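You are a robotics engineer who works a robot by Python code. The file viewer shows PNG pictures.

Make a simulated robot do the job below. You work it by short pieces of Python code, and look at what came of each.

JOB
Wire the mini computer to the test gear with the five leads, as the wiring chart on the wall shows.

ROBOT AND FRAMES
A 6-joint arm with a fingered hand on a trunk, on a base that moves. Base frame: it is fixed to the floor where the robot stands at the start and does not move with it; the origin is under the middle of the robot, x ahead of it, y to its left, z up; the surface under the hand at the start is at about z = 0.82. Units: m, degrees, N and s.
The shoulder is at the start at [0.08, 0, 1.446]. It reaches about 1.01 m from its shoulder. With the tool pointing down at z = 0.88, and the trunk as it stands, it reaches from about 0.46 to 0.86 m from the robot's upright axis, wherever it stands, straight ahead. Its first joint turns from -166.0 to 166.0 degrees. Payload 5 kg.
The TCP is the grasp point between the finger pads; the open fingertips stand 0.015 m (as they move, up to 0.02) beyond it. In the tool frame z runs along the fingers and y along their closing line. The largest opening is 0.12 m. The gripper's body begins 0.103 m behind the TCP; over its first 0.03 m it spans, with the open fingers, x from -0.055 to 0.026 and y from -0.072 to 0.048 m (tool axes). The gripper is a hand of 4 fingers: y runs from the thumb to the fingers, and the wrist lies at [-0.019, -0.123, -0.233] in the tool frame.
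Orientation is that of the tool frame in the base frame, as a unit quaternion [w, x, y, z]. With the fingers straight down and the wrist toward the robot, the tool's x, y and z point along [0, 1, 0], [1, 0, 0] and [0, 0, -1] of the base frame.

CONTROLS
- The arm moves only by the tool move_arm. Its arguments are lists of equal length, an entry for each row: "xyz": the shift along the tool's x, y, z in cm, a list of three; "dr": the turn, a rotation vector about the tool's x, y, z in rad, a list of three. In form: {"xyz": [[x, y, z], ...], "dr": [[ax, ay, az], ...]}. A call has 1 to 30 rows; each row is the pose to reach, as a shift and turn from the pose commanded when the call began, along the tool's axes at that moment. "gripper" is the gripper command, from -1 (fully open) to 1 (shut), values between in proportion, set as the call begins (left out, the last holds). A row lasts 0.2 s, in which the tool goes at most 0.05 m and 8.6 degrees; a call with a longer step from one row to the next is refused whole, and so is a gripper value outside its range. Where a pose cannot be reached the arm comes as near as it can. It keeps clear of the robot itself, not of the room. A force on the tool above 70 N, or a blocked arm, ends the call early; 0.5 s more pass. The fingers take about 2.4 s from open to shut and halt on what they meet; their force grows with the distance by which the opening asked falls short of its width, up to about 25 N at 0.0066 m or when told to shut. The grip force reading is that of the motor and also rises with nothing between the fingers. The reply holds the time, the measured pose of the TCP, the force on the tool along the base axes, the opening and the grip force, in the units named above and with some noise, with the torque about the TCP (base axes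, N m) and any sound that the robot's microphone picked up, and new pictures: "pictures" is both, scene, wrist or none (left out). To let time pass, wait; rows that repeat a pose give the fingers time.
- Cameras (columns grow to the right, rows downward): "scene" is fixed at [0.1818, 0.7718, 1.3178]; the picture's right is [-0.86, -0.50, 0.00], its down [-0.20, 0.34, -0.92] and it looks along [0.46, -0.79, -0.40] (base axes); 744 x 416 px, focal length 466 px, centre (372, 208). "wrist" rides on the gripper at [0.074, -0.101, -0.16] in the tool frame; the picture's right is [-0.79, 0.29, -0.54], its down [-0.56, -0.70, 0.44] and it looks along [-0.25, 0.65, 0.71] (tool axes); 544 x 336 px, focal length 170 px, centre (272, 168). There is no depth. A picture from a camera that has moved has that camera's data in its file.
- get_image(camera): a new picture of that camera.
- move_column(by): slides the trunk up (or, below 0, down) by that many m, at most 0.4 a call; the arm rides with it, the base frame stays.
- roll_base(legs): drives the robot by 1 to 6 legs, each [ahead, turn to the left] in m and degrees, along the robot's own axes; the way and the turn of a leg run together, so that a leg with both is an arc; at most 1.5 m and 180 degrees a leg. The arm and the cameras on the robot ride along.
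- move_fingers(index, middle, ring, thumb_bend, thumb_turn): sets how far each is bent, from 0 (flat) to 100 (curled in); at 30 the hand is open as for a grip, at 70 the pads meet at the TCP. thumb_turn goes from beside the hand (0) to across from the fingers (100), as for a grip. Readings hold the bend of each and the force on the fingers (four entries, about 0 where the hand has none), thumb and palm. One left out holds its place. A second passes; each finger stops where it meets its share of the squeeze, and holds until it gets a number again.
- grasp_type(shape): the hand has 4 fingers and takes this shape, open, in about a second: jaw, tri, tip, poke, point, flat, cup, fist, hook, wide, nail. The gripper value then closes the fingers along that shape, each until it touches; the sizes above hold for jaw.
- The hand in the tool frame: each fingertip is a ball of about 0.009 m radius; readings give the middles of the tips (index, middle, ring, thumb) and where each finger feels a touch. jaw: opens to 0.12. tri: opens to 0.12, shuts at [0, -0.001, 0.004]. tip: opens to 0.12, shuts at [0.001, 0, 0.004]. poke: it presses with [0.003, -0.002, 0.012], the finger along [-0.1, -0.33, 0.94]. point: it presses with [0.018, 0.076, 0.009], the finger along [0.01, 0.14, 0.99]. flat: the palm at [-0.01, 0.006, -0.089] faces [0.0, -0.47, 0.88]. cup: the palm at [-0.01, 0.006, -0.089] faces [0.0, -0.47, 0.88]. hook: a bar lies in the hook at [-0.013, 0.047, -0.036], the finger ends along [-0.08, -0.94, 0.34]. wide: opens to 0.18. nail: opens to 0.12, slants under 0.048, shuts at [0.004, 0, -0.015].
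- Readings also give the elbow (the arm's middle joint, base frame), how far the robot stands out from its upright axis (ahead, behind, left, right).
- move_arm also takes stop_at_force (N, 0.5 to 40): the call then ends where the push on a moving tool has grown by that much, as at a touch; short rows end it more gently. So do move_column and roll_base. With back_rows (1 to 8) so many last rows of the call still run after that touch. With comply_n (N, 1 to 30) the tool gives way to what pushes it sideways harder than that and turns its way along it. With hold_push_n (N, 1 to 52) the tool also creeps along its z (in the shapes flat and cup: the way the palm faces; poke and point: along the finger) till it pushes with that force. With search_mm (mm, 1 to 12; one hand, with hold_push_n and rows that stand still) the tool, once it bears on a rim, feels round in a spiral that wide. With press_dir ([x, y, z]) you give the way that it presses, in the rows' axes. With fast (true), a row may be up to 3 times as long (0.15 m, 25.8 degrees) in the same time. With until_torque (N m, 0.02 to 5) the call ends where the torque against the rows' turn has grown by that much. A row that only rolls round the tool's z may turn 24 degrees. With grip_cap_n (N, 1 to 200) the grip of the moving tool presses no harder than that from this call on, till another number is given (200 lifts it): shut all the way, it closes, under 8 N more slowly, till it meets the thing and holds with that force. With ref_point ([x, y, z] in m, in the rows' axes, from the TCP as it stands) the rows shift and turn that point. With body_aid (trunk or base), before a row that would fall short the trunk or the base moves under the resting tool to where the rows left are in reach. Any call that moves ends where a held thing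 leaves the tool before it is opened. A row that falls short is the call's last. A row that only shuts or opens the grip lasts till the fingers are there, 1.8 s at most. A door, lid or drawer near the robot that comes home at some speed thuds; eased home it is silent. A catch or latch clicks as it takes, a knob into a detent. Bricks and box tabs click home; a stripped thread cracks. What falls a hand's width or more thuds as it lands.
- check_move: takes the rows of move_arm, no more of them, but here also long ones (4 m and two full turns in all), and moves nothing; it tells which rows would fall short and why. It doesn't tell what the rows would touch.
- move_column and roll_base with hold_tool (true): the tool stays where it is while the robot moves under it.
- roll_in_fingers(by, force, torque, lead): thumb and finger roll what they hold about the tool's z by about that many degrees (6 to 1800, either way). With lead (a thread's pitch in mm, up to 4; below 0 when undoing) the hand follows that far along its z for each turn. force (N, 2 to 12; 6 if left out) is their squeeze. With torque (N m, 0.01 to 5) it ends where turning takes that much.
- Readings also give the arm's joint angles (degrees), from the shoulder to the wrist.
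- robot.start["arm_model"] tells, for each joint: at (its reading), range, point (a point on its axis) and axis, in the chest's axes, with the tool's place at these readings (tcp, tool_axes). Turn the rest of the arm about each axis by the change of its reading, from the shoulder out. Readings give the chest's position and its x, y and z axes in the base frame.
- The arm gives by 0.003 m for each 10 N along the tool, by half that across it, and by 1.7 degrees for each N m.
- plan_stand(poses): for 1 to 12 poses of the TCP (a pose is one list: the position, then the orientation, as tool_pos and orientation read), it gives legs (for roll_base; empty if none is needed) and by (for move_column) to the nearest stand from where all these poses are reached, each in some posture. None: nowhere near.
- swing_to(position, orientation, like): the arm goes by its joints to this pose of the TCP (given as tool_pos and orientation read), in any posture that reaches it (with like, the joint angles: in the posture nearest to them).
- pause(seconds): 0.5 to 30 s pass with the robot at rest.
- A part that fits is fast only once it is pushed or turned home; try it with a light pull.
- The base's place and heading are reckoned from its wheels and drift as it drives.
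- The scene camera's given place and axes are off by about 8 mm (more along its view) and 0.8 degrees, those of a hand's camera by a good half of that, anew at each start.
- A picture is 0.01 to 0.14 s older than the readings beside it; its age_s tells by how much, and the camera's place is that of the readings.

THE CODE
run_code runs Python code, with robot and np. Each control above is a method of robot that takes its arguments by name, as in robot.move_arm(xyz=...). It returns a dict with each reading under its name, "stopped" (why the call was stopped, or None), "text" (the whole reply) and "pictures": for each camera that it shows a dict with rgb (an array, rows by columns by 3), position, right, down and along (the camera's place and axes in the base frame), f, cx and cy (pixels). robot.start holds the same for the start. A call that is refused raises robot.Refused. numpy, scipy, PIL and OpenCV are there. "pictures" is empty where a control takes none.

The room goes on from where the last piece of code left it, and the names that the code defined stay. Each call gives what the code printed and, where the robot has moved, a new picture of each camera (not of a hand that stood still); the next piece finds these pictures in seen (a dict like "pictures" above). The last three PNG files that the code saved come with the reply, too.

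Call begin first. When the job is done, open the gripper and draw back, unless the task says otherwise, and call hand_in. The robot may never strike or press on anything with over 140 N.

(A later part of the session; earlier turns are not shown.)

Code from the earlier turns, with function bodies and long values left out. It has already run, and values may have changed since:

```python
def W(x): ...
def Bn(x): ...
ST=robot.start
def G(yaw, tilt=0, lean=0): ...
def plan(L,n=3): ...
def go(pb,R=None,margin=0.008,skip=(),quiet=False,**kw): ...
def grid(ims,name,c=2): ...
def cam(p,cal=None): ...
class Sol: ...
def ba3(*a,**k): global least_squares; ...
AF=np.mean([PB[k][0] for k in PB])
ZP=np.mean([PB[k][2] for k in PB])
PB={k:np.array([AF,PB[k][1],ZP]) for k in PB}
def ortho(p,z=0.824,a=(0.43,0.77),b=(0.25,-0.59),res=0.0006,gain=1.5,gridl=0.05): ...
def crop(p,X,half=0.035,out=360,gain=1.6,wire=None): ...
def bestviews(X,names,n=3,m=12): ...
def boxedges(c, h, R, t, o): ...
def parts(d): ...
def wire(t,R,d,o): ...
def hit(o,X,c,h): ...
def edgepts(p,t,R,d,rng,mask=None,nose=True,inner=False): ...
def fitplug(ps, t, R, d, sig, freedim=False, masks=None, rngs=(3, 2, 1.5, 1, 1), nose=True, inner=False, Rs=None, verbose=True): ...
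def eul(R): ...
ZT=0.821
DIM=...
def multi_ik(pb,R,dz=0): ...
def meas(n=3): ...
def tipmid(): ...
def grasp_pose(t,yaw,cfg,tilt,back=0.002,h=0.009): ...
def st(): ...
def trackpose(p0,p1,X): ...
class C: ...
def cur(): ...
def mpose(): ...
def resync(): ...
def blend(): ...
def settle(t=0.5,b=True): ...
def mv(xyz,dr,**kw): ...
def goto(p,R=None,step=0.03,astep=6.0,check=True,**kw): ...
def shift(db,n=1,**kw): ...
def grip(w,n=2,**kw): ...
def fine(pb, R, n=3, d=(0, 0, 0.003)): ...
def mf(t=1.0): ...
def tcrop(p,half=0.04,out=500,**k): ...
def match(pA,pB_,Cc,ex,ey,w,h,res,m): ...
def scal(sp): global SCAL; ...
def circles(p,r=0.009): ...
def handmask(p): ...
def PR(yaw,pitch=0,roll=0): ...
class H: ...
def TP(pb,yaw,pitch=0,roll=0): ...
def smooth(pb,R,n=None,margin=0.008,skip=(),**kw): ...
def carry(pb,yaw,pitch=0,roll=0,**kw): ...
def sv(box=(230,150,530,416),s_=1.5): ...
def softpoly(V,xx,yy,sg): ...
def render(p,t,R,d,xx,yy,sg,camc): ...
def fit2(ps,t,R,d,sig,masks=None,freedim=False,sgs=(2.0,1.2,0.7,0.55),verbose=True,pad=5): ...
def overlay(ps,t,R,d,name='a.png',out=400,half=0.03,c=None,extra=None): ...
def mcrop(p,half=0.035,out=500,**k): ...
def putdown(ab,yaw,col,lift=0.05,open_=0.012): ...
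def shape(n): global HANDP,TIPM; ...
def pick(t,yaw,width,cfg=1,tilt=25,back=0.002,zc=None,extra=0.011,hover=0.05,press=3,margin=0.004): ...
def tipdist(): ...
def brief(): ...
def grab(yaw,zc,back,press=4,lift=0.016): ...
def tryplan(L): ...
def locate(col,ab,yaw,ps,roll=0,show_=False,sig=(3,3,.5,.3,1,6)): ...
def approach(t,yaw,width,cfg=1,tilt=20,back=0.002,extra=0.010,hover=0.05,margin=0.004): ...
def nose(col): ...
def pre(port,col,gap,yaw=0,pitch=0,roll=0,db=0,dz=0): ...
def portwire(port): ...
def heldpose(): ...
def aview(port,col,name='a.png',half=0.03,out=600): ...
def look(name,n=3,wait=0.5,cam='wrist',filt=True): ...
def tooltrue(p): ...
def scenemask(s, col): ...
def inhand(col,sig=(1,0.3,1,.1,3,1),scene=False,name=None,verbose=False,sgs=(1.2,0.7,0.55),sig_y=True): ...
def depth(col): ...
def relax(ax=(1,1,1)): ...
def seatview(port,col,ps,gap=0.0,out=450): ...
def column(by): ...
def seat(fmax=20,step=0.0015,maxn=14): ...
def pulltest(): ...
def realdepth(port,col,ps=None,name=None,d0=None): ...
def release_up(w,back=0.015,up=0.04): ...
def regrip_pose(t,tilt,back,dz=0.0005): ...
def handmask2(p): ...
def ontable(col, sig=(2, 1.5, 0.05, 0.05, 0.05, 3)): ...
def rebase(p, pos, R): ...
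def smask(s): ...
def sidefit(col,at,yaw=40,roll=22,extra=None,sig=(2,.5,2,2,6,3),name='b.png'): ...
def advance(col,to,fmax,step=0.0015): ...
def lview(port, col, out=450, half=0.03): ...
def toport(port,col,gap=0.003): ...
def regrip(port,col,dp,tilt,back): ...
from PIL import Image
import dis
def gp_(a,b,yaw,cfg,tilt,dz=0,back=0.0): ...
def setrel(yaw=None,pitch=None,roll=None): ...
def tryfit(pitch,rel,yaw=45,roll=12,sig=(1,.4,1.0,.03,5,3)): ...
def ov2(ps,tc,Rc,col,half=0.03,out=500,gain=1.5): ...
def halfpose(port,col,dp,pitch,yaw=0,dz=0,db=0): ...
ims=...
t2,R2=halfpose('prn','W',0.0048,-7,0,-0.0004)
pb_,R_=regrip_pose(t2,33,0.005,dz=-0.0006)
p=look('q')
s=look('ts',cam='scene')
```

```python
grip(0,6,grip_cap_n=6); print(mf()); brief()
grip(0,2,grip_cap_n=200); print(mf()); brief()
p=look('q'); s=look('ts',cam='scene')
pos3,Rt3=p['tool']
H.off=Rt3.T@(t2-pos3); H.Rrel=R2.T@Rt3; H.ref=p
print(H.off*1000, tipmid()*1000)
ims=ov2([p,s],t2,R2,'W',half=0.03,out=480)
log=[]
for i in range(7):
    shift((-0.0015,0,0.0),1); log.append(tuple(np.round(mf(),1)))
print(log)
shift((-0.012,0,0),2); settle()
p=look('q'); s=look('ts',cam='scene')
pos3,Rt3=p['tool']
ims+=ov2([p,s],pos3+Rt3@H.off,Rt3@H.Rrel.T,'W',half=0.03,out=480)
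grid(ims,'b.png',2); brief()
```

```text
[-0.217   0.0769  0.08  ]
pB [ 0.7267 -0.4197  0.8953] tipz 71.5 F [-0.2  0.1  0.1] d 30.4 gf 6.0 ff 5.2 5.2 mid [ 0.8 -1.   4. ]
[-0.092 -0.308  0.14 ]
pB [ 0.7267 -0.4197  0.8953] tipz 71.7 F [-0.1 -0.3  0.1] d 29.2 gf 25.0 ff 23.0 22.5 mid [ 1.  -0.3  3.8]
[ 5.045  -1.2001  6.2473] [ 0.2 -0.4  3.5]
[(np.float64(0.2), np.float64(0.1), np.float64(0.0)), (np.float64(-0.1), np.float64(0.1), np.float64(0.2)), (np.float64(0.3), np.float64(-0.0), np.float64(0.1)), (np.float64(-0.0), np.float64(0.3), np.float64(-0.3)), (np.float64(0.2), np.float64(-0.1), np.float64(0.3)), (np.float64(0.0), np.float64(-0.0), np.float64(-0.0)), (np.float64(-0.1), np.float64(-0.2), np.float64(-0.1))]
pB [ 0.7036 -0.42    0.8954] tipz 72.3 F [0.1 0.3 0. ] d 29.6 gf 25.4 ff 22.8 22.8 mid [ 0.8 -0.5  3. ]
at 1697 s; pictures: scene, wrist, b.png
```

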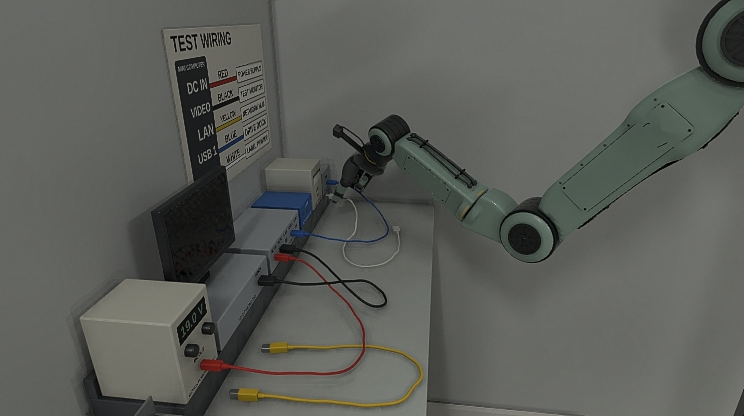

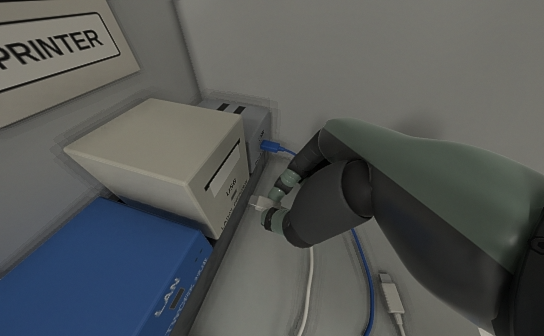

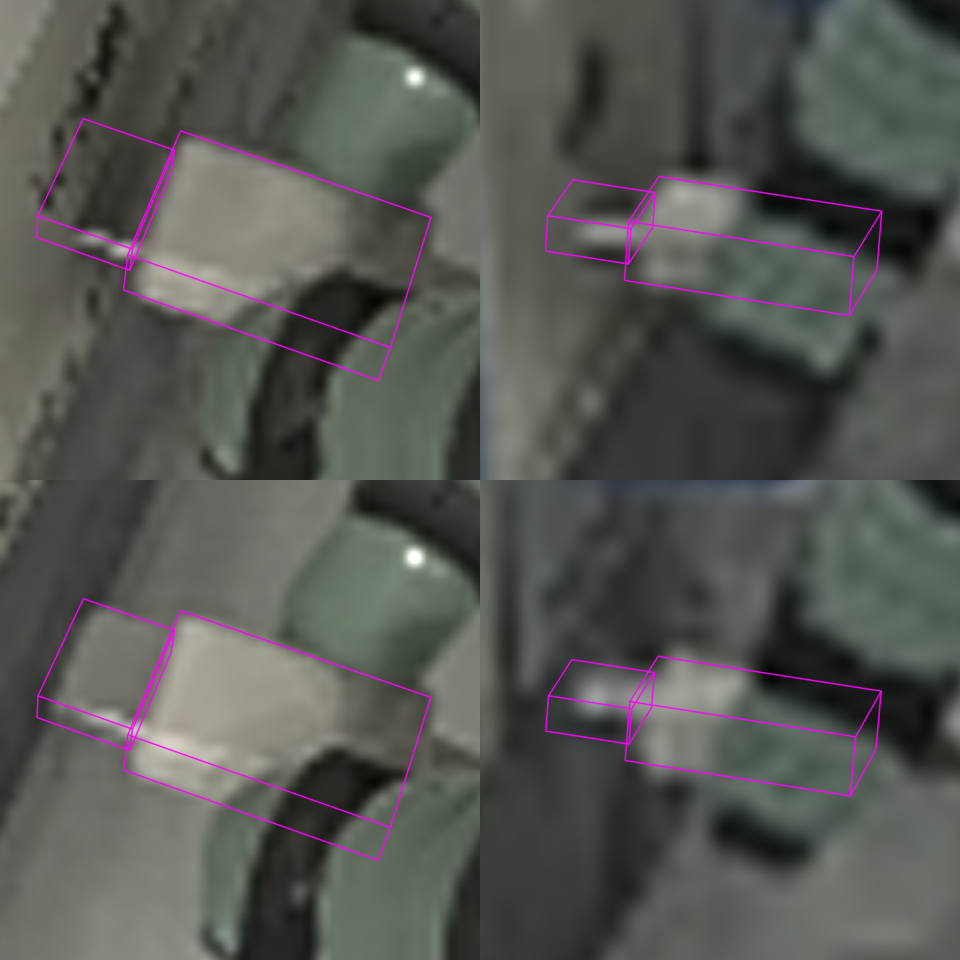

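```python
H.off=H.off+H.Rrel.T@np.array([-0.0007,0.0003,0])
carry((0.70,-0.36,0.90),0,margin=0.004)
carry((0.705,-0.27,0.90),0,margin=0.004)
plan([pre('u2','W',0.015),pre('u2','W',-0.010)],6)
settle()
p=look('q'); s=look('ts',cam='scene')
pos3,Rt3=p['tool']
grid(ov2([p,s],pos3+Rt3@H.off,Rt3@H.Rrel.T,'W',half=0.03,out=480),'b.png',2); brief()
```

```text
[ 0.708 -0.233  0.899] [-13.  27.   0.  97. -33. -93.  79.] err 0.0 [(0.033, 'tips', 'low'), (0.037, 'index', 'low'), (0.037, 'thumb', 'low'), (0.038, 'tips', 'rail'), (0.046, 'thumb', 'rail'), (0.05, 'index', 'rail')]
[ 0.733 -0.233  0.899] [-14.  30.   0.  92. -33. -91.  80.] err 0.0 [(0.008, 'tips', 'low'), (0.012, 'index', 'low'), (0.012, 'thumb', 'low'), (0.019, 'tips', 'rail'), (0.029, 'thumb', 'rail'), (0.034, 'index', 'rail')]
pB [ 0.6987 -0.2706  0.904 ] tipz 80.6 F [ 0.1 -0.3 -0.1] d 29.6 gf 25.3 ff 22.7 22.6 mid [ 0.8 -0.5  3. ]
at 1703 s; pictures: scene, wrist, b.png
```

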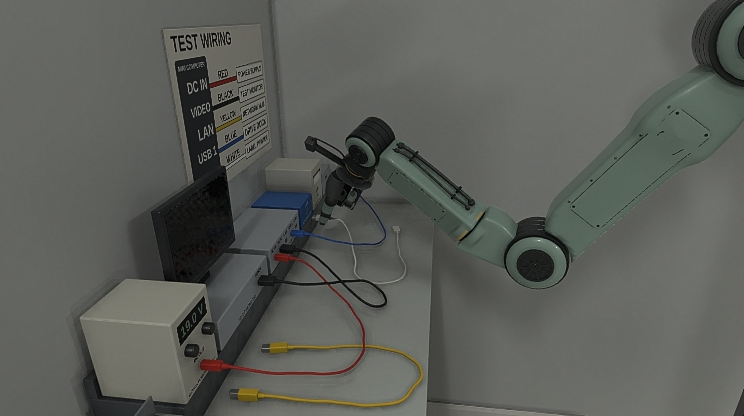

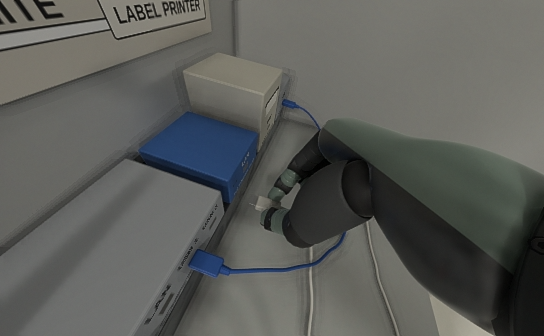

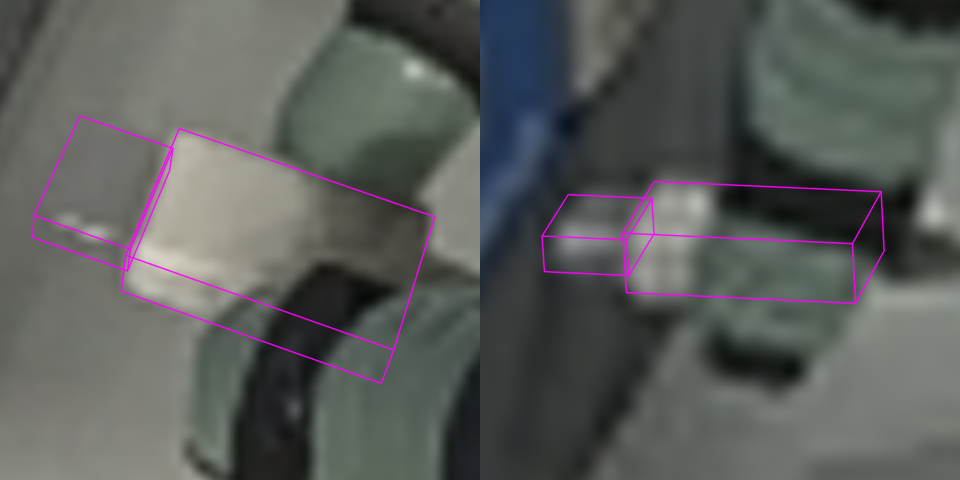

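```python
p_,R_=pre('u2','W',0.012); smooth(p_+np.array([0,-0.012,0]),R_,margin=0.004)
print(mf())
ims=toport('u2','W')
grid(ims,'a.png',len(ims))
```

```text
[-0.0291  0.1951 -0.15  ]
pB [ 0.7217 -0.2325  0.8991] tipz 75.2 F [-0.8  1.   0. ] d 28.3 gf 25.0 ff 23.1 23.0 mid [ 0.6 -1.2  3.6]
at 1713 s; pictures: scene, wrist, a.png
```

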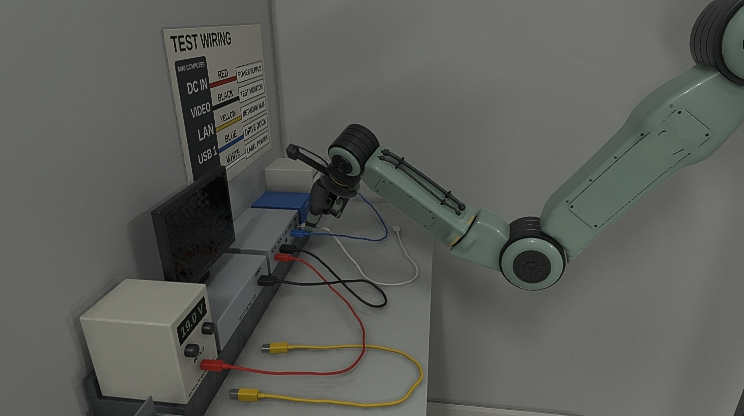

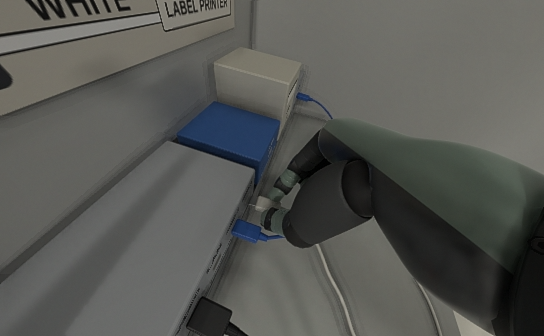

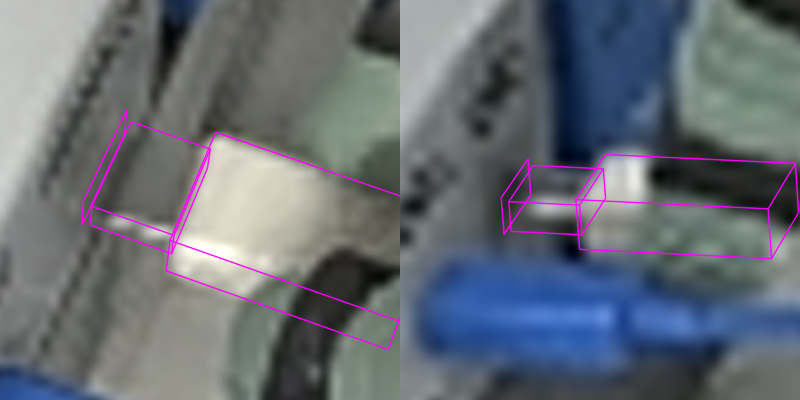

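```python
advance('W',5,4.5)
ims=lview('u2','W')
grid(ims,'lv.png',len(ims))
print(mf())
```

```text
[(0.5, (0.3, -0.2, 0.2)), (2.0, (0.0, 0.2, -0.4)), (3.5, (-0.4, -0.4, -0.1)), (5.0, (-2.6, -0.7, -0.1))]
hand says depth 4.9
[-2.9741 -0.3411 -0.09  ]
at 1719 s; pictures: scene, wrist, lv.png
```

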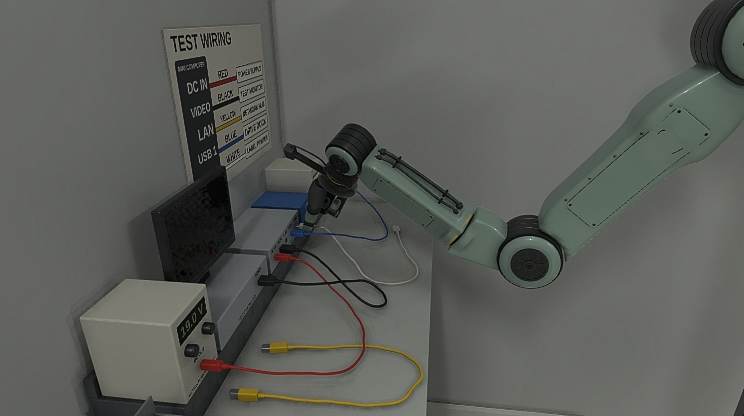

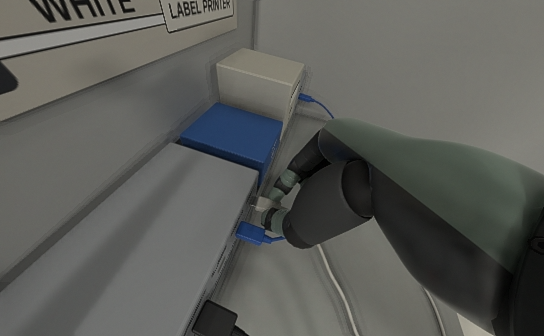

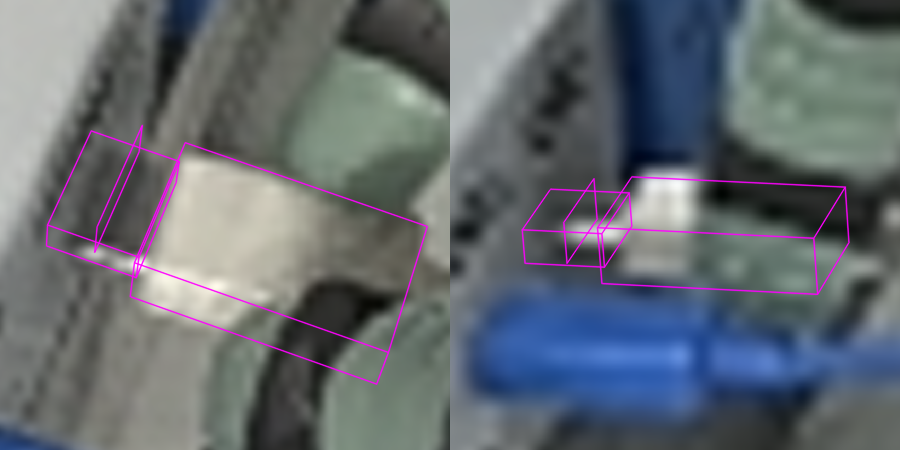

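```python
r=seat(20)
print(r, depth('W'))
if r:
    pulltest()
ims=lview('u2','W')
grid(ims,'lv.png',len(ims))
print(mf()); brief()
```

```text
>> heard: snap
[(-5.0, -0.4, -0.2), (-5.1, -0.9, -0.1), (-6.6, -0.8, 0.3), (-8.2, -0.9, 0.1), (-10.1, -1.1, 0.5), (-11.1, -1.7, 0.7), (-9.7, -1.0, 0.8), (-10.3, -0.4, 0.5), 'SOUND', (-11.7, -1.1, 0.4)]
True 18.493686187839643
pull [ 4.6  0.9 -0.2] moved [ 0.3  0.1 -0.2]
hand says depth 10.4
[ 0.8126 -0.2311  0.85  ]
pB [ 0.7351 -0.2317  0.8993] tipz 75.0 F [ 0.8 -0.2  0.8] d 28.6 gf 24.5 ff 23.6 23.4 mid [ 0.7 -0.7  4. ]
at 1742 s; pictures: scene, wrist, lv.png
```

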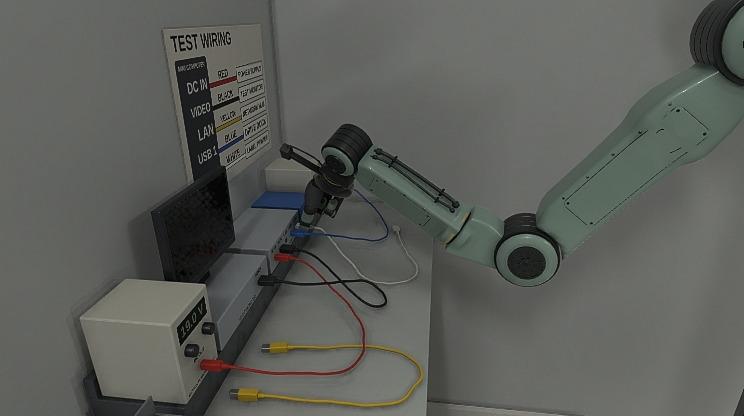

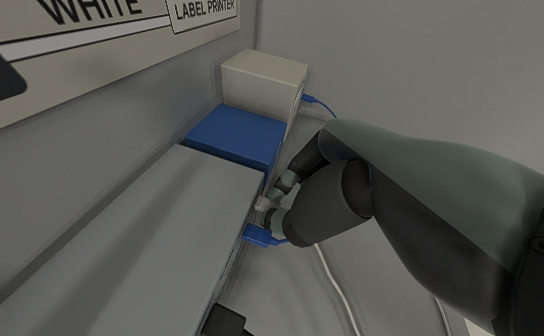

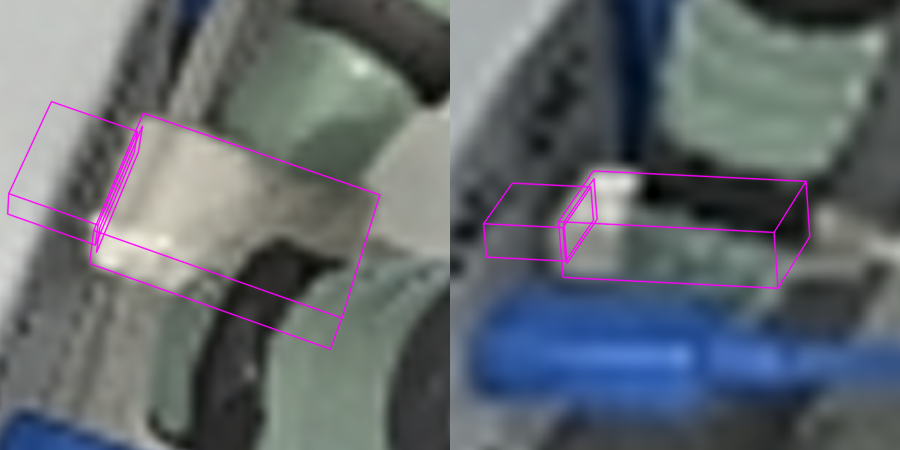

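```python
grip(0.018,3)
resync()
print(mf()); brief()
shift((-0.003,0.0,0.014),3)
print(mf())
shift((-0.02,-0.005,0.035),3)
print(mf())
go((0.60,-0.33,1.0),G(-10,20,0),quiet=True)
p=look('p1')
o1=ortho(p,ZT+0.004,(0.44,0.78),(-0.05,-0.57),0.0006)
go((0.56,-0.24,0.98),G(25,25,0),quiet=True)
p2=look('p2')
o2=ortho(p2,ZT+0.004,(0.44,0.78),(-0.05,-0.57),0.0006)
Image.fromarray(np.vstack([o1,o2])).save('o.png')
```

```text
[-0.8515 -3.0964  1.11  ]
pB [ 0.7339 -0.2333  0.8992] tipz 74.7 F [-0.9 -3.1  1.1] d 34.5 gf 0.0 ff 0.1 3.8 mid [ 0.8 -1.6  4.3]
[-0.1929 -0.5045  0.18  ]
[ 0.1519 -0.1045 -0.28  ]
at 1753 s; pictures: scene, wrist, o.png
```

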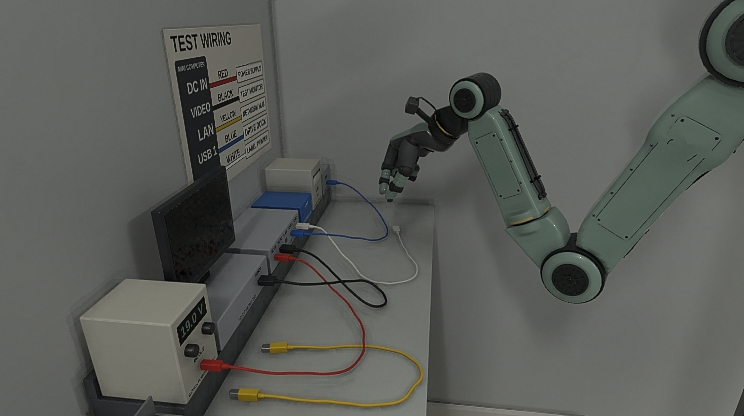

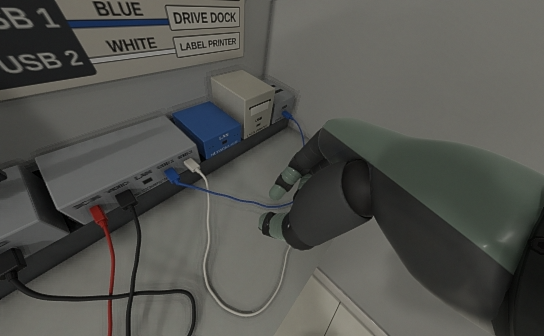

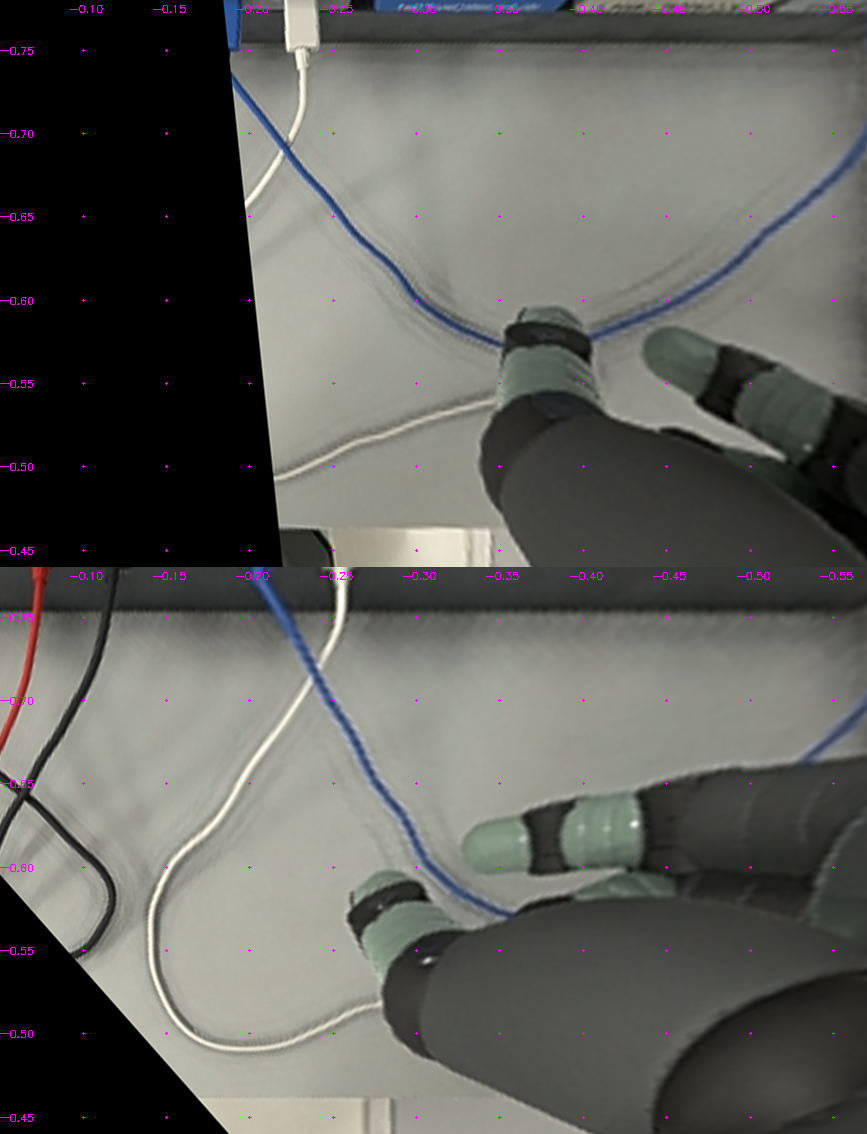

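```python
shape('nail'); grip(0.024,3)
go((0.52,-0.41,0.93),G(-35,18,0),quiet=True)
p=look('p1')
o1=ortho(p,ZT+0.004,(0.44,0.78),(-0.05,-0.57),0.0006)
Image.fromarray(o1).save('o.png')
```

```text
at 1760 s; pictures: scene, wrist, o.png
```

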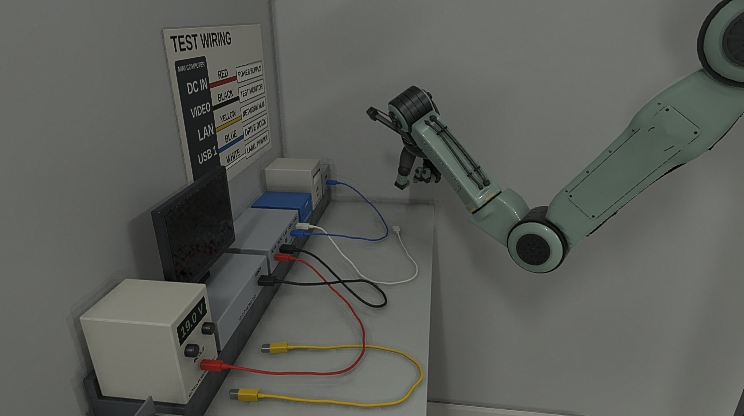

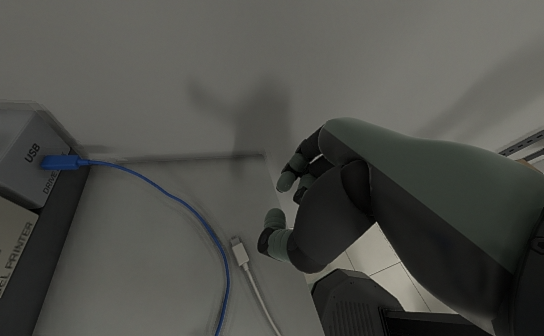

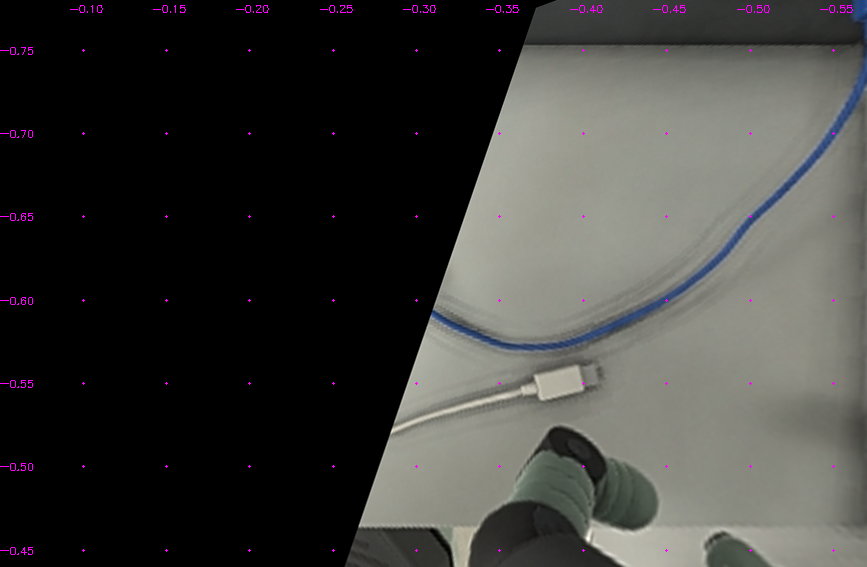

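```python
pA=p
go((0.60,-0.43,0.93),G(-35,18,0),quiet=True)
pB2=look('p2')
go((0.46,-0.40,0.93),G(-10,25,0),quiet=True)
pC=look('p3')
for x in (pA,pB2,pC): print(Bn(cam(x)[0]))
ims=[ortho(x,ZT+0.004,(0.50,0.64),(-0.28,-0.50),0.0004) for x in (pA,pB2,pC)]
Image.fromarray(np.vstack(ims)).save('o.png')
```

```text
resync [ 0.0038 -0.0016 -0.0015]
[ 0.5931 -0.3404  1.1008]
[ 0.6724 -0.3619  1.1037]
[ 0.4807 -0.3057  1.1025]
at 1764 s; pictures: scene, wrist, o.png
```

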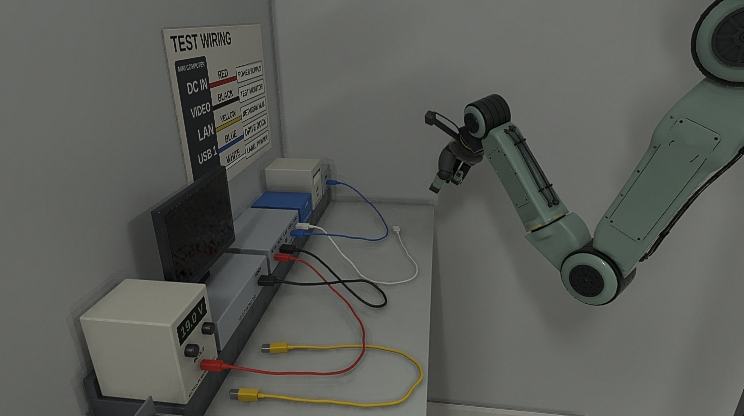

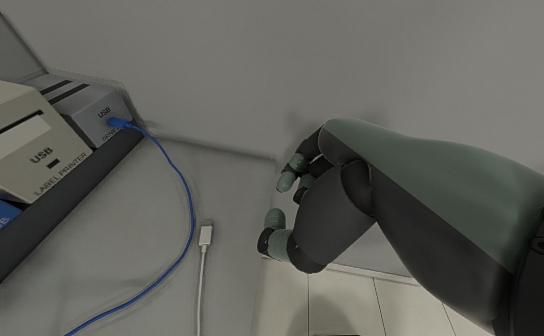

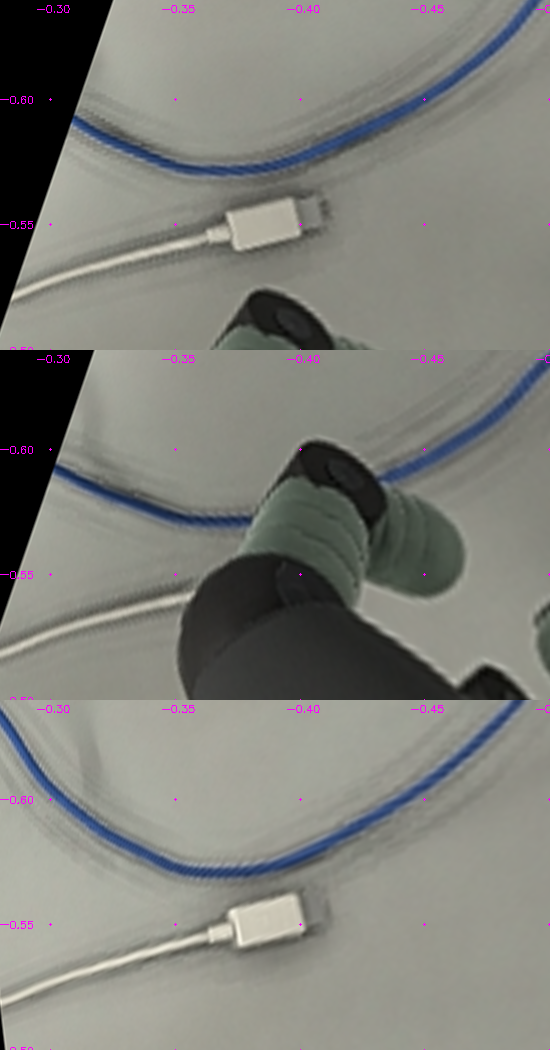

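```python
t,yaw=locate('W',(0.5505,-0.386),-79,[pA,pC],sig=(2,2,0.5,0.3,1,4))
for (a,b,y) in [(0.53,-0.386,-80),(0.53,-0.386,-92),(0.53,-0.33,-75)]:
    L=[gp_(a,b,-10,1,18,0.10),gp_(a,b,-45,1,18,0.06),gp_(a,b,y,1,18,0.03,0.004),gp_(a,b,y,1,18,0.0,0.004)]
    print(a,b,y); plan(L,5)
```

```text
fit rms 0.35 dx [-0.9  0.5  2.1  0.1 -1.1  2.8] sd [0.07 0.03 0.14 0.28 0.49 0.13]
W [ 0.5509 -0.385   0.8271] [-76.2  -1.1   0.1]
0.53 -0.386 -80
[ 0.531 -0.387  0.914] [   8.   20.    0.  114.  -30. -103.   61.] err 0.0 [(0.099, 'tips', 'table'), (0.102, 'index', 'table'), (0.103, 'thumb', 'table'), (0.114, 'curled', 'table'), (0.119, 'index', 'side')]
[ 0.53  -0.388  0.874] [   1.   26.    0.   97.  -45. -114.   95.] err 0.0 [(0.059, 'tips', 'table'), (0.062, 'index', 'table'), (0.063, 'thumb', 'table'), (0.074, 'curled', 'table'), (0.121, 'palm', 'table')]
[ 0.529 -0.384  0.844] [   2.   38.    0.   63.  -41. -115.  137.] err 61.9 [(0.029, 'tips', 'table'), (0.032, 'index', 'table'), (0.033, 'thumb', 'table'), (0.044, 'curled', 'table'), (0.09, 'arm', 'low')]
[ 0.529 -0.384  0.814] [   2.   38.    0.   61.  -39. -115.  139.] err 43.4 [(-0.001, 'tips', 'table'), (0.002, 'index', 'table'), (0.003, 'thumb', 'table'), (0.014, 'curled', 'table'), (0.061, 'palm', 'table')]
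0.53 -0.386 -92
[ 0.531 -0.387  0.914] [   8.   20.    0.  114.  -30. -103.   61.] err 0.0 [(0.099, 'tips', 'table'), (0.102, 'index', 'table'), (0.103, 'thumb', 'table'), (0.114, 'curled', 'table'), (0.119, 'index', 'side')]
[ 0.53  -0.388  0.874] [   1.   26.    0.   97.  -45. -114.   95.] err 0.0 [(0.059, 'tips', 'table'), (0.062, 'index', 'table'), (0.063, 'thumb', 'table'), (0.074, 'curled', 'table'), (0.121, 'palm', 'table')]
[ 0.529 -0.383  0.844] [   3.   62.    0.   18.  -30. -115.  161.] err 54.9 [(0.025, 'arm', 'prn'), (0.029, 'tips', 'table'), (0.032, 'index', 'table'), (0.033, 'thumb', 'table'), (0.044, 'curled', 'table')]
[ 0.529 -0.383  0.814] [   3.   55.    0.   28.  -31. -115.  159.] err 43.6 [(-0.001, 'tips', 'table'), (0.002, 'index', 'table'), (0.003, 'thumb', 'table'), (0.014, 'curled', 'table'), (0.024, 'arm', 'prn')]
0.53 -0.33 -75
[ 0.531 -0.331  0.914] [   1.   18.    0.  119.  -34. -107.   64.] err 0.0 [(0.099, 'tips', 'table'), (0.102, 'index', 'table'), (0.103, 'thumb', 'table'), (0.114, 'curled', 'table'), (0.161, 'palm', 'table')]
[ 0.53  -0.332  0.874] [  -4.   22.    0.  101.  -47. -115.   98.] err 17.8 [(0.059, 'tips', 'table'), (0.062, 'index', 'table'), (0.063, 'thumb', 'table'), (0.074, 'curled', 'table'), (0.121, 'palm', 'table')]
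[ 0.528 -0.328  0.844] [  -3.   29.    0.   78.  -44. -115.  132.] err 78.6 [(0.029, 'tips', 'table'), (0.032, 'index', 'table'), (0.033, 'thumb', 'table'), (0.044, 'curled', 'table'), (0.091, 'palm', 'table')]
[ 0.528 -0.328  0.814] [  -3.   29.    0.   74.  -41. -115.  136.] err 61.2 [(-0.001, 'tips', 'table'), (0.002, 'index', 'table'), (0.003, 'thumb', 'table'), (0.014, 'curled', 'table'), (0.061, 'palm', 'table')]
at 1764 s; pictures: none, as the robot has not moved
```

```python
go((0.53,-0.38,0.90),G(5,12,0),quiet=True)
column(0.13)
grip(0,3,grip_cap_n=3)
brief()
for (a,b,y) in [(0.535,-0.382,-80),(0.535,-0.382,-90)]:
    L=[gp_(a,b,-10,1,15,0.10),gp_(a,b,-45,1,15,0.06),gp_(a,b,y,1,15,0.03,0.004),gp_(a,b,y,1,15,0.0,0.004)]
    print(a,b,y); plan(L,5)
```

```text
trunk [0.0007, -0.0002, 1.4155]
pB [ 0.5305 -0.3796  1.0321] tipz 226.8 F [ 0.1  0.1 -0.1] d 15.5 gf 3.2 ff 0.1 0.0 mid [  4.8  -2.8 -15. ]
0.535 -0.382 -80
[ 0.535 -0.383  0.914] [  6.  14.   0. 101. -30. -88.  70.] err 0.0 [(0.099, 'tips', 'table'), (0.102, 'index', 'table'), (0.103, 'thumb', 'table'), (0.115, 'curled', 'table'), (0.123, 'index', 'side')]
[ 0.535 -0.383  0.874] [   1.   23.    0.   80.  -40. -102.  108.] err 0.0 [(0.059, 'tips', 'table'), (0.062, 'index', 'table'), (0.063, 'thumb', 'table'), (0.075, 'curled', 'table'), (0.124, 'cam', 'prn')]
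[ 0.533 -0.379  0.844] [   2.   38.    0.   49.  -33. -110.  146.] err 0.0 [(0.029, 'tips', 'table'), (0.032, 'index', 'table'), (0.033, 'thumb', 'table'), (0.045, 'curled', 'table'), (0.094, 'palm', 'table')]
[ 0.533 -0.379  0.814] [   2.   40.    0.   41.  -32. -105.  150.] err 0.0 [(-0.001, 'tips', 'table'), (0.002, 'index', 'table'), (0.003, 'thumb', 'table'), (0.015, 'curled', 'table'), (0.064, 'palm', 'table')]
0.535 -0.382 -90
[ 0.535 -0.383  0.914] [  6.  14.   0. 101. -30. -88.  70.] err 0.0 [(0.099, 'tips', 'table'), (0.102, 'index', 'table'), (0.103, 'thumb', 'table'), (0.115, 'curled', 'table'), (0.123, 'index', 'side')]
[ 0.535 -0.383  0.874] [   1.   23.    0.   80.  -40. -102.  108.] err 0.0 [(0.059, 'tips', 'table'), (0.062, 'index', 'table'), (0.063, 'thumb', 'table'), (0.075, 'curled', 'table'), (0.124, 'cam', 'prn')]
[ 0.534 -0.379  0.844] [   3.   44.    0.   38.  -28. -110.  157.] err 0.0 [(0.029, 'tips', 'table'), (0.032, 'index', 'table'), (0.033, 'thumb', 'table'), (0.045, 'curled', 'table'), (0.093, 'arm', 'prn')]
[ 0.534 -0.379  0.814] [   3.   48.    0.   25.  -27. -102.  162.] err 0.0 [(-0.001, 'tips', 'table'), (0.002, 'index', 'table'), (0.003, 'thumb', 'table'), (0.015, 'curled', 'table'), (0.064, 'palm', 'table')]
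at 1770 s; pictures: scene, wrist
```

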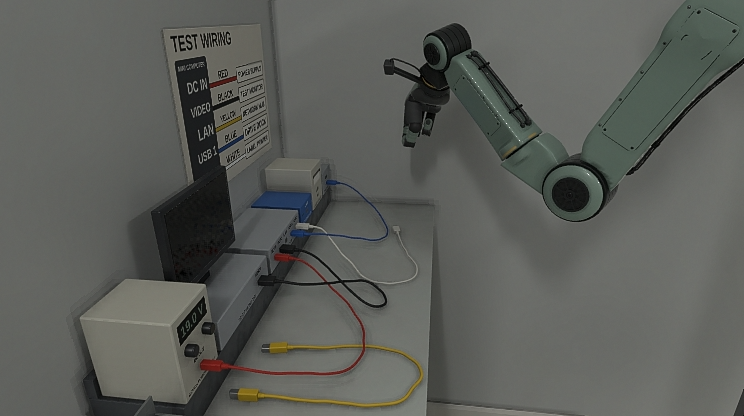

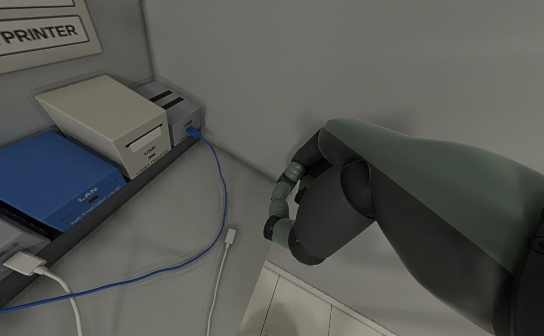

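```python
Rr=G(14,3,0)
tm=np.array([0.0042,-0.0025,-0.0153])
des=np.array([0.5509,-0.385,ZT+0.0075+0.009])
pb_=Bn(W(des)-Rr@tm)
go(pb_+np.array([0,0,0.05]),Rr,quiet=True)
go(pb_+np.array([0,0,0.012]),Rr,quiet=True,margin=0.004); settle()
fine(pb_+np.array([0,0,0.006]),Rr,2,d=(0,0,0.004))
brief()
shift((0,0,-0.012),10,stop_at_force=2.0)
print(ST['stopped'],mf()); brief()
```

```text
pB [ 0.5483 -0.3879  0.8285] tipz 23.4 F [-0.2 -0.3  0. ] d 15.3 gf 3.1 ff 0.0 0.0 mid [  4.4  -2.6 -15.7]
stopped in row 7: the force on the tool changed by as much as was asked; the commanded pose now lies on the row's line, as far along as the tool got [-0.0688 -0.0369  0.23  ]
pB [ 0.5472 -0.3889  0.8239] tipz 18.8 F [-0.1 -0.   0.2] d 15.3 gf 3.0 ff 0.0 0.0 mid [  4.4  -2.6 -15.7]
at 1778 s; pictures: scene, wrist
```

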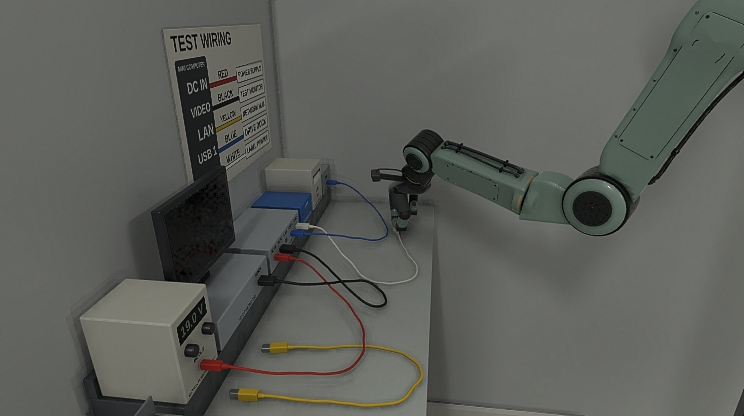

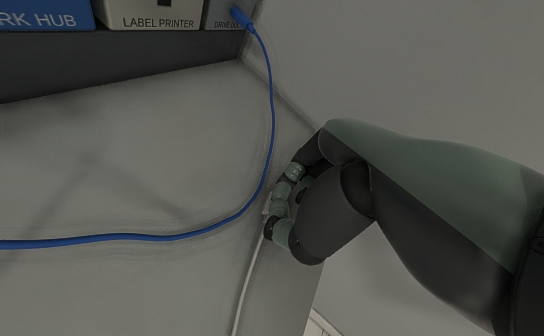

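```python
for i in range(7):
    shift((0,0,-0.0007),1); f=mf(); print(np.round(f,1),end=' ')
    if f[2]>2.0: break
brief()
if f[2]>1.5:
    shift((-0.017,0.0,0),10)
    print(mf()); brief()
    shift((0,0,0.03),4)
    grip(0.024,3)
    q,R=gp_(0.53,-0.385,-45,1,15,0.06,0.025); go(q,R,quiet=True)
    p=look('p1')
    Image.fromarray(ortho(p,ZT+0.004,(0.47,0.64),(-0.28,-0.50),0.0004)).save('o.png')
```

```text
[-0.2 -0.1  1.9] [ 0.4 -0.1  2.4] pB [ 0.5472 -0.3889  0.8225] tipz 17.7 F [ 0.4 -0.1  2.4] d 15.0 gf 3.5 ff 0.0 0.0 mid [  4.3  -2.6 -16. ]
[-0.3124 -0.1327  2.94  ]
pB [ 0.5302 -0.3889  0.8225] tipz 17.7 F [-0.3 -0.1  2.9] d 15.0 gf 2.5 ff 0.0 0.0 mid [  4.3  -2.6 -16. ]
at 1790 s; pictures: scene, wrist, o.png
```

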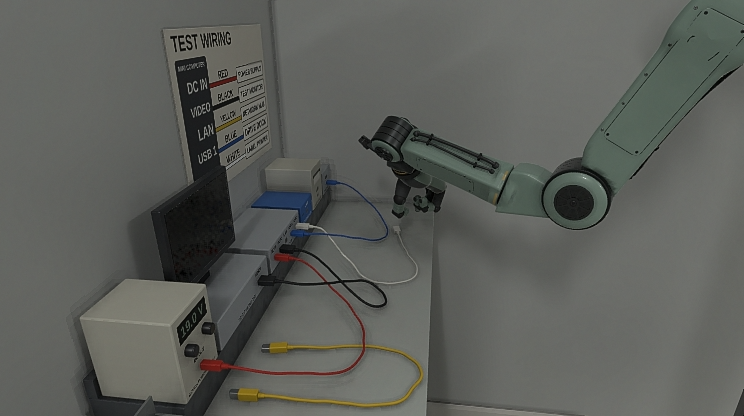

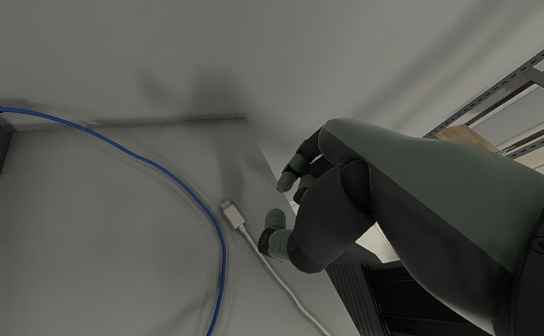

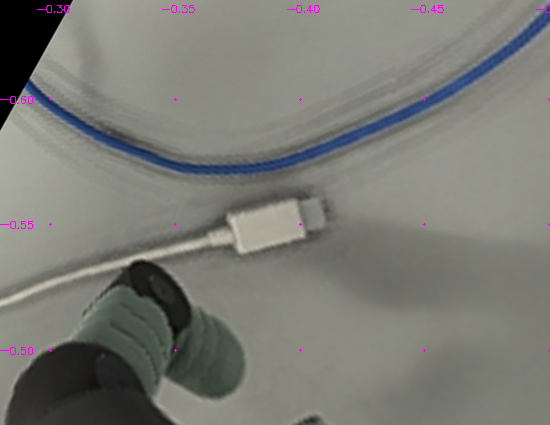

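```python
grip(0,3,grip_cap_n=3)
des=np.array([0.558,-0.346,ZT+0.009])
pb_=Bn(W(des)-Rr@tm)
go(pb_+np.array([0,0,0.05]),Rr,quiet=True)
go(pb_+np.array([0,0,0.012]),Rr,quiet=True,margin=0.004); settle()
fine(pb_+np.array([0,0,0.004]),Rr,2,d=(0,0,0.004))
for i in range(9):
    shift((0,0,-0.0007),1); f=mf(); print(np.round(f,1),end=' ')
    if f[2]>1.0: break
brief()
shift((-0.034,-0.002,0),16)
print(mf()); brief()
shift((0.003,0,0.03),4)
grip(0.024,3)
q,R=gp_(0.53,-0.385,-45,1,15,0.06,0.035); go(q,R,quiet=True)
p=look('p1')
Image.fromarray(ortho(p,ZT+0.004,(0.47,0.64),(-0.28,-0.50),0.0004)).save('o.png')
```

```text
[ 0.1 -0.3  0. ] [-0.  0. -0.] [ 0.2  0.2 -0.1] [ 0.1 -0.   0.2] [-0.2 -0.1 -0.1] [0.1 0.2 0. ] [-0.2  0.2 -0.2] [-0.3  0.   0.4] [0.  0.5 1.9] pB [ 0.5552 -0.3493  0.8124] tipz 7.8 F [0.  0.5 1.9] d 15.6 gf 2.7 ff 0.0 0.0 mid [  4.6  -3.2 -16.2]
[ 0.6245 -0.4032  2.79  ]
pB [ 0.5212 -0.3513  0.8124] tipz 7.8 F [ 0.6 -0.4  2.8] d 15.6 gf 2.9 ff 0.1 0.0 mid [  4.6  -3.2 -16.2]
at 1821 s; pictures: scene, wrist, o.png
```

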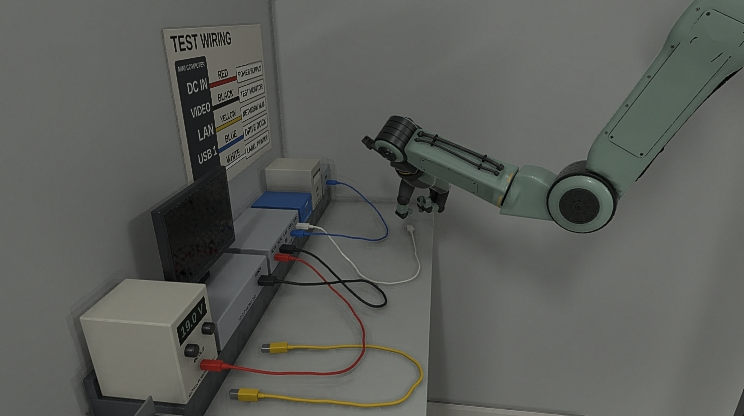

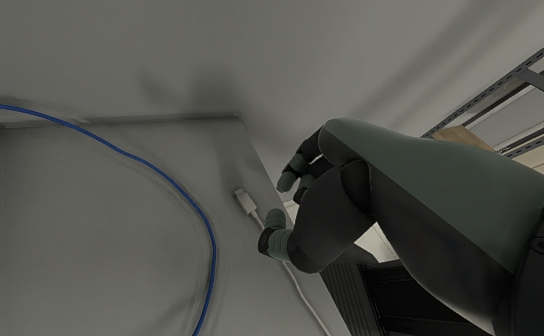

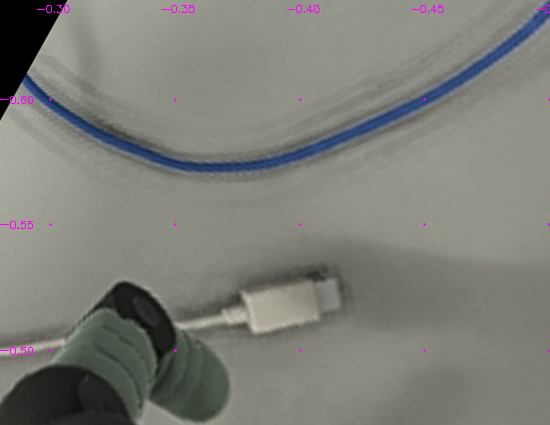

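```python
t,yaw=locate('W',(0.517,-0.392),-80,[p],sig=(2,2,0.3,0.3,.5,4))
ims=list(H.im)
a_,b_=Bn(t)[:2]
L=[gp_(a_,b_,-45,1,14,0.06),gp_(a_,b_,yaw,1,14,0.03,0.02),gp_(a_,b_,yaw,1,14,0.03,0.004),gp_(a_,b_,yaw,1,14,0.0,0.004)]
plan(L,5)
grid(ims,'a.png',1)
```

```text
fit rms 0.42 dx [ 0.8  0.6 -0.2 -0.2  0.5  0.8] sd [0.1  0.14 0.29 0.29 0.44 0.31]
W [ 0.5177 -0.3927  0.8249] [-79.2   0.5  -0.2]
[ 0.517 -0.394  0.874] [   3.   22.    0.   82.  -40. -102.  105.] err 0.0 [(0.059, 'tips', 'table'), (0.062, 'index', 'table'), (0.063, 'thumb', 'table'), (0.076, 'curled', 'table'), (0.126, 'palm', 'table')]
[ 0.513 -0.374  0.844] [   2.   34.    0.   57.  -33. -113.  142.] err 0.0 [(0.029, 'tips', 'table'), (0.032, 'index', 'table'), (0.033, 'thumb', 'table'), (0.046, 'curled', 'table'), (0.095, 'palm', 'table')]
[ 0.516 -0.389  0.844] [   4.   36.    0.   54.  -33. -111.  142.] err 0.0 [(0.029, 'tips', 'table'), (0.032, 'index', 'table'), (0.033, 'thumb', 'table'), (0.046, 'curled', 'table'), (0.095, 'palm', 'table')]
[ 0.516 -0.389  0.814] [   4.   37.    0.   47.  -32. -106.  146.] err 0.0 [(-0.001, 'tips', 'table'), (0.002, 'index', 'table'), (0.003, 'thumb', 'table'), (0.016, 'curled', 'table'), (0.065, 'palm', 'table')]
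at 1821 s; pictures: a.png
```

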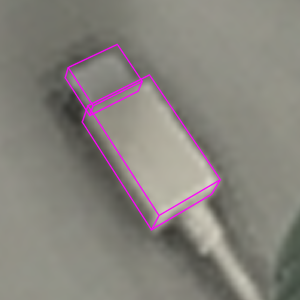

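```python
q,R=gp_(a_,b_,yaw,1,14,0.03,0.022); go(q,R,quiet=True)
p2=look('p2')
t,yaw=locate('W',(a_,b_),yaw,[p2],sig=(1.5,1.5,0.3,0.3,.5,2))
grid(H.im,'a.png',1)
approach(t,yaw,0.015,cfg=1,tilt=14,back=0.004,extra=0.009,hover=0.025)
brief()
```

```text
fit rms 0.45 dx [-0.2  0.1  0.9 -0.4 -0.1  1.3] sd [0.05 0.14 0.27 0.26 0.46 0.29]
W [ 0.5178 -0.3925  0.826 ] [-77.9  -0.1  -0.4]
pB [ 0.5159 -0.3894  0.8203] tipz 15.5 F [-0.4 -0.3 -0.4] d 45.1 gf 0.0 ff 0.1 0.1 mid [  3.4   0.1 -15.9]
at 1828 s; pictures: scene, wrist, a.png
```

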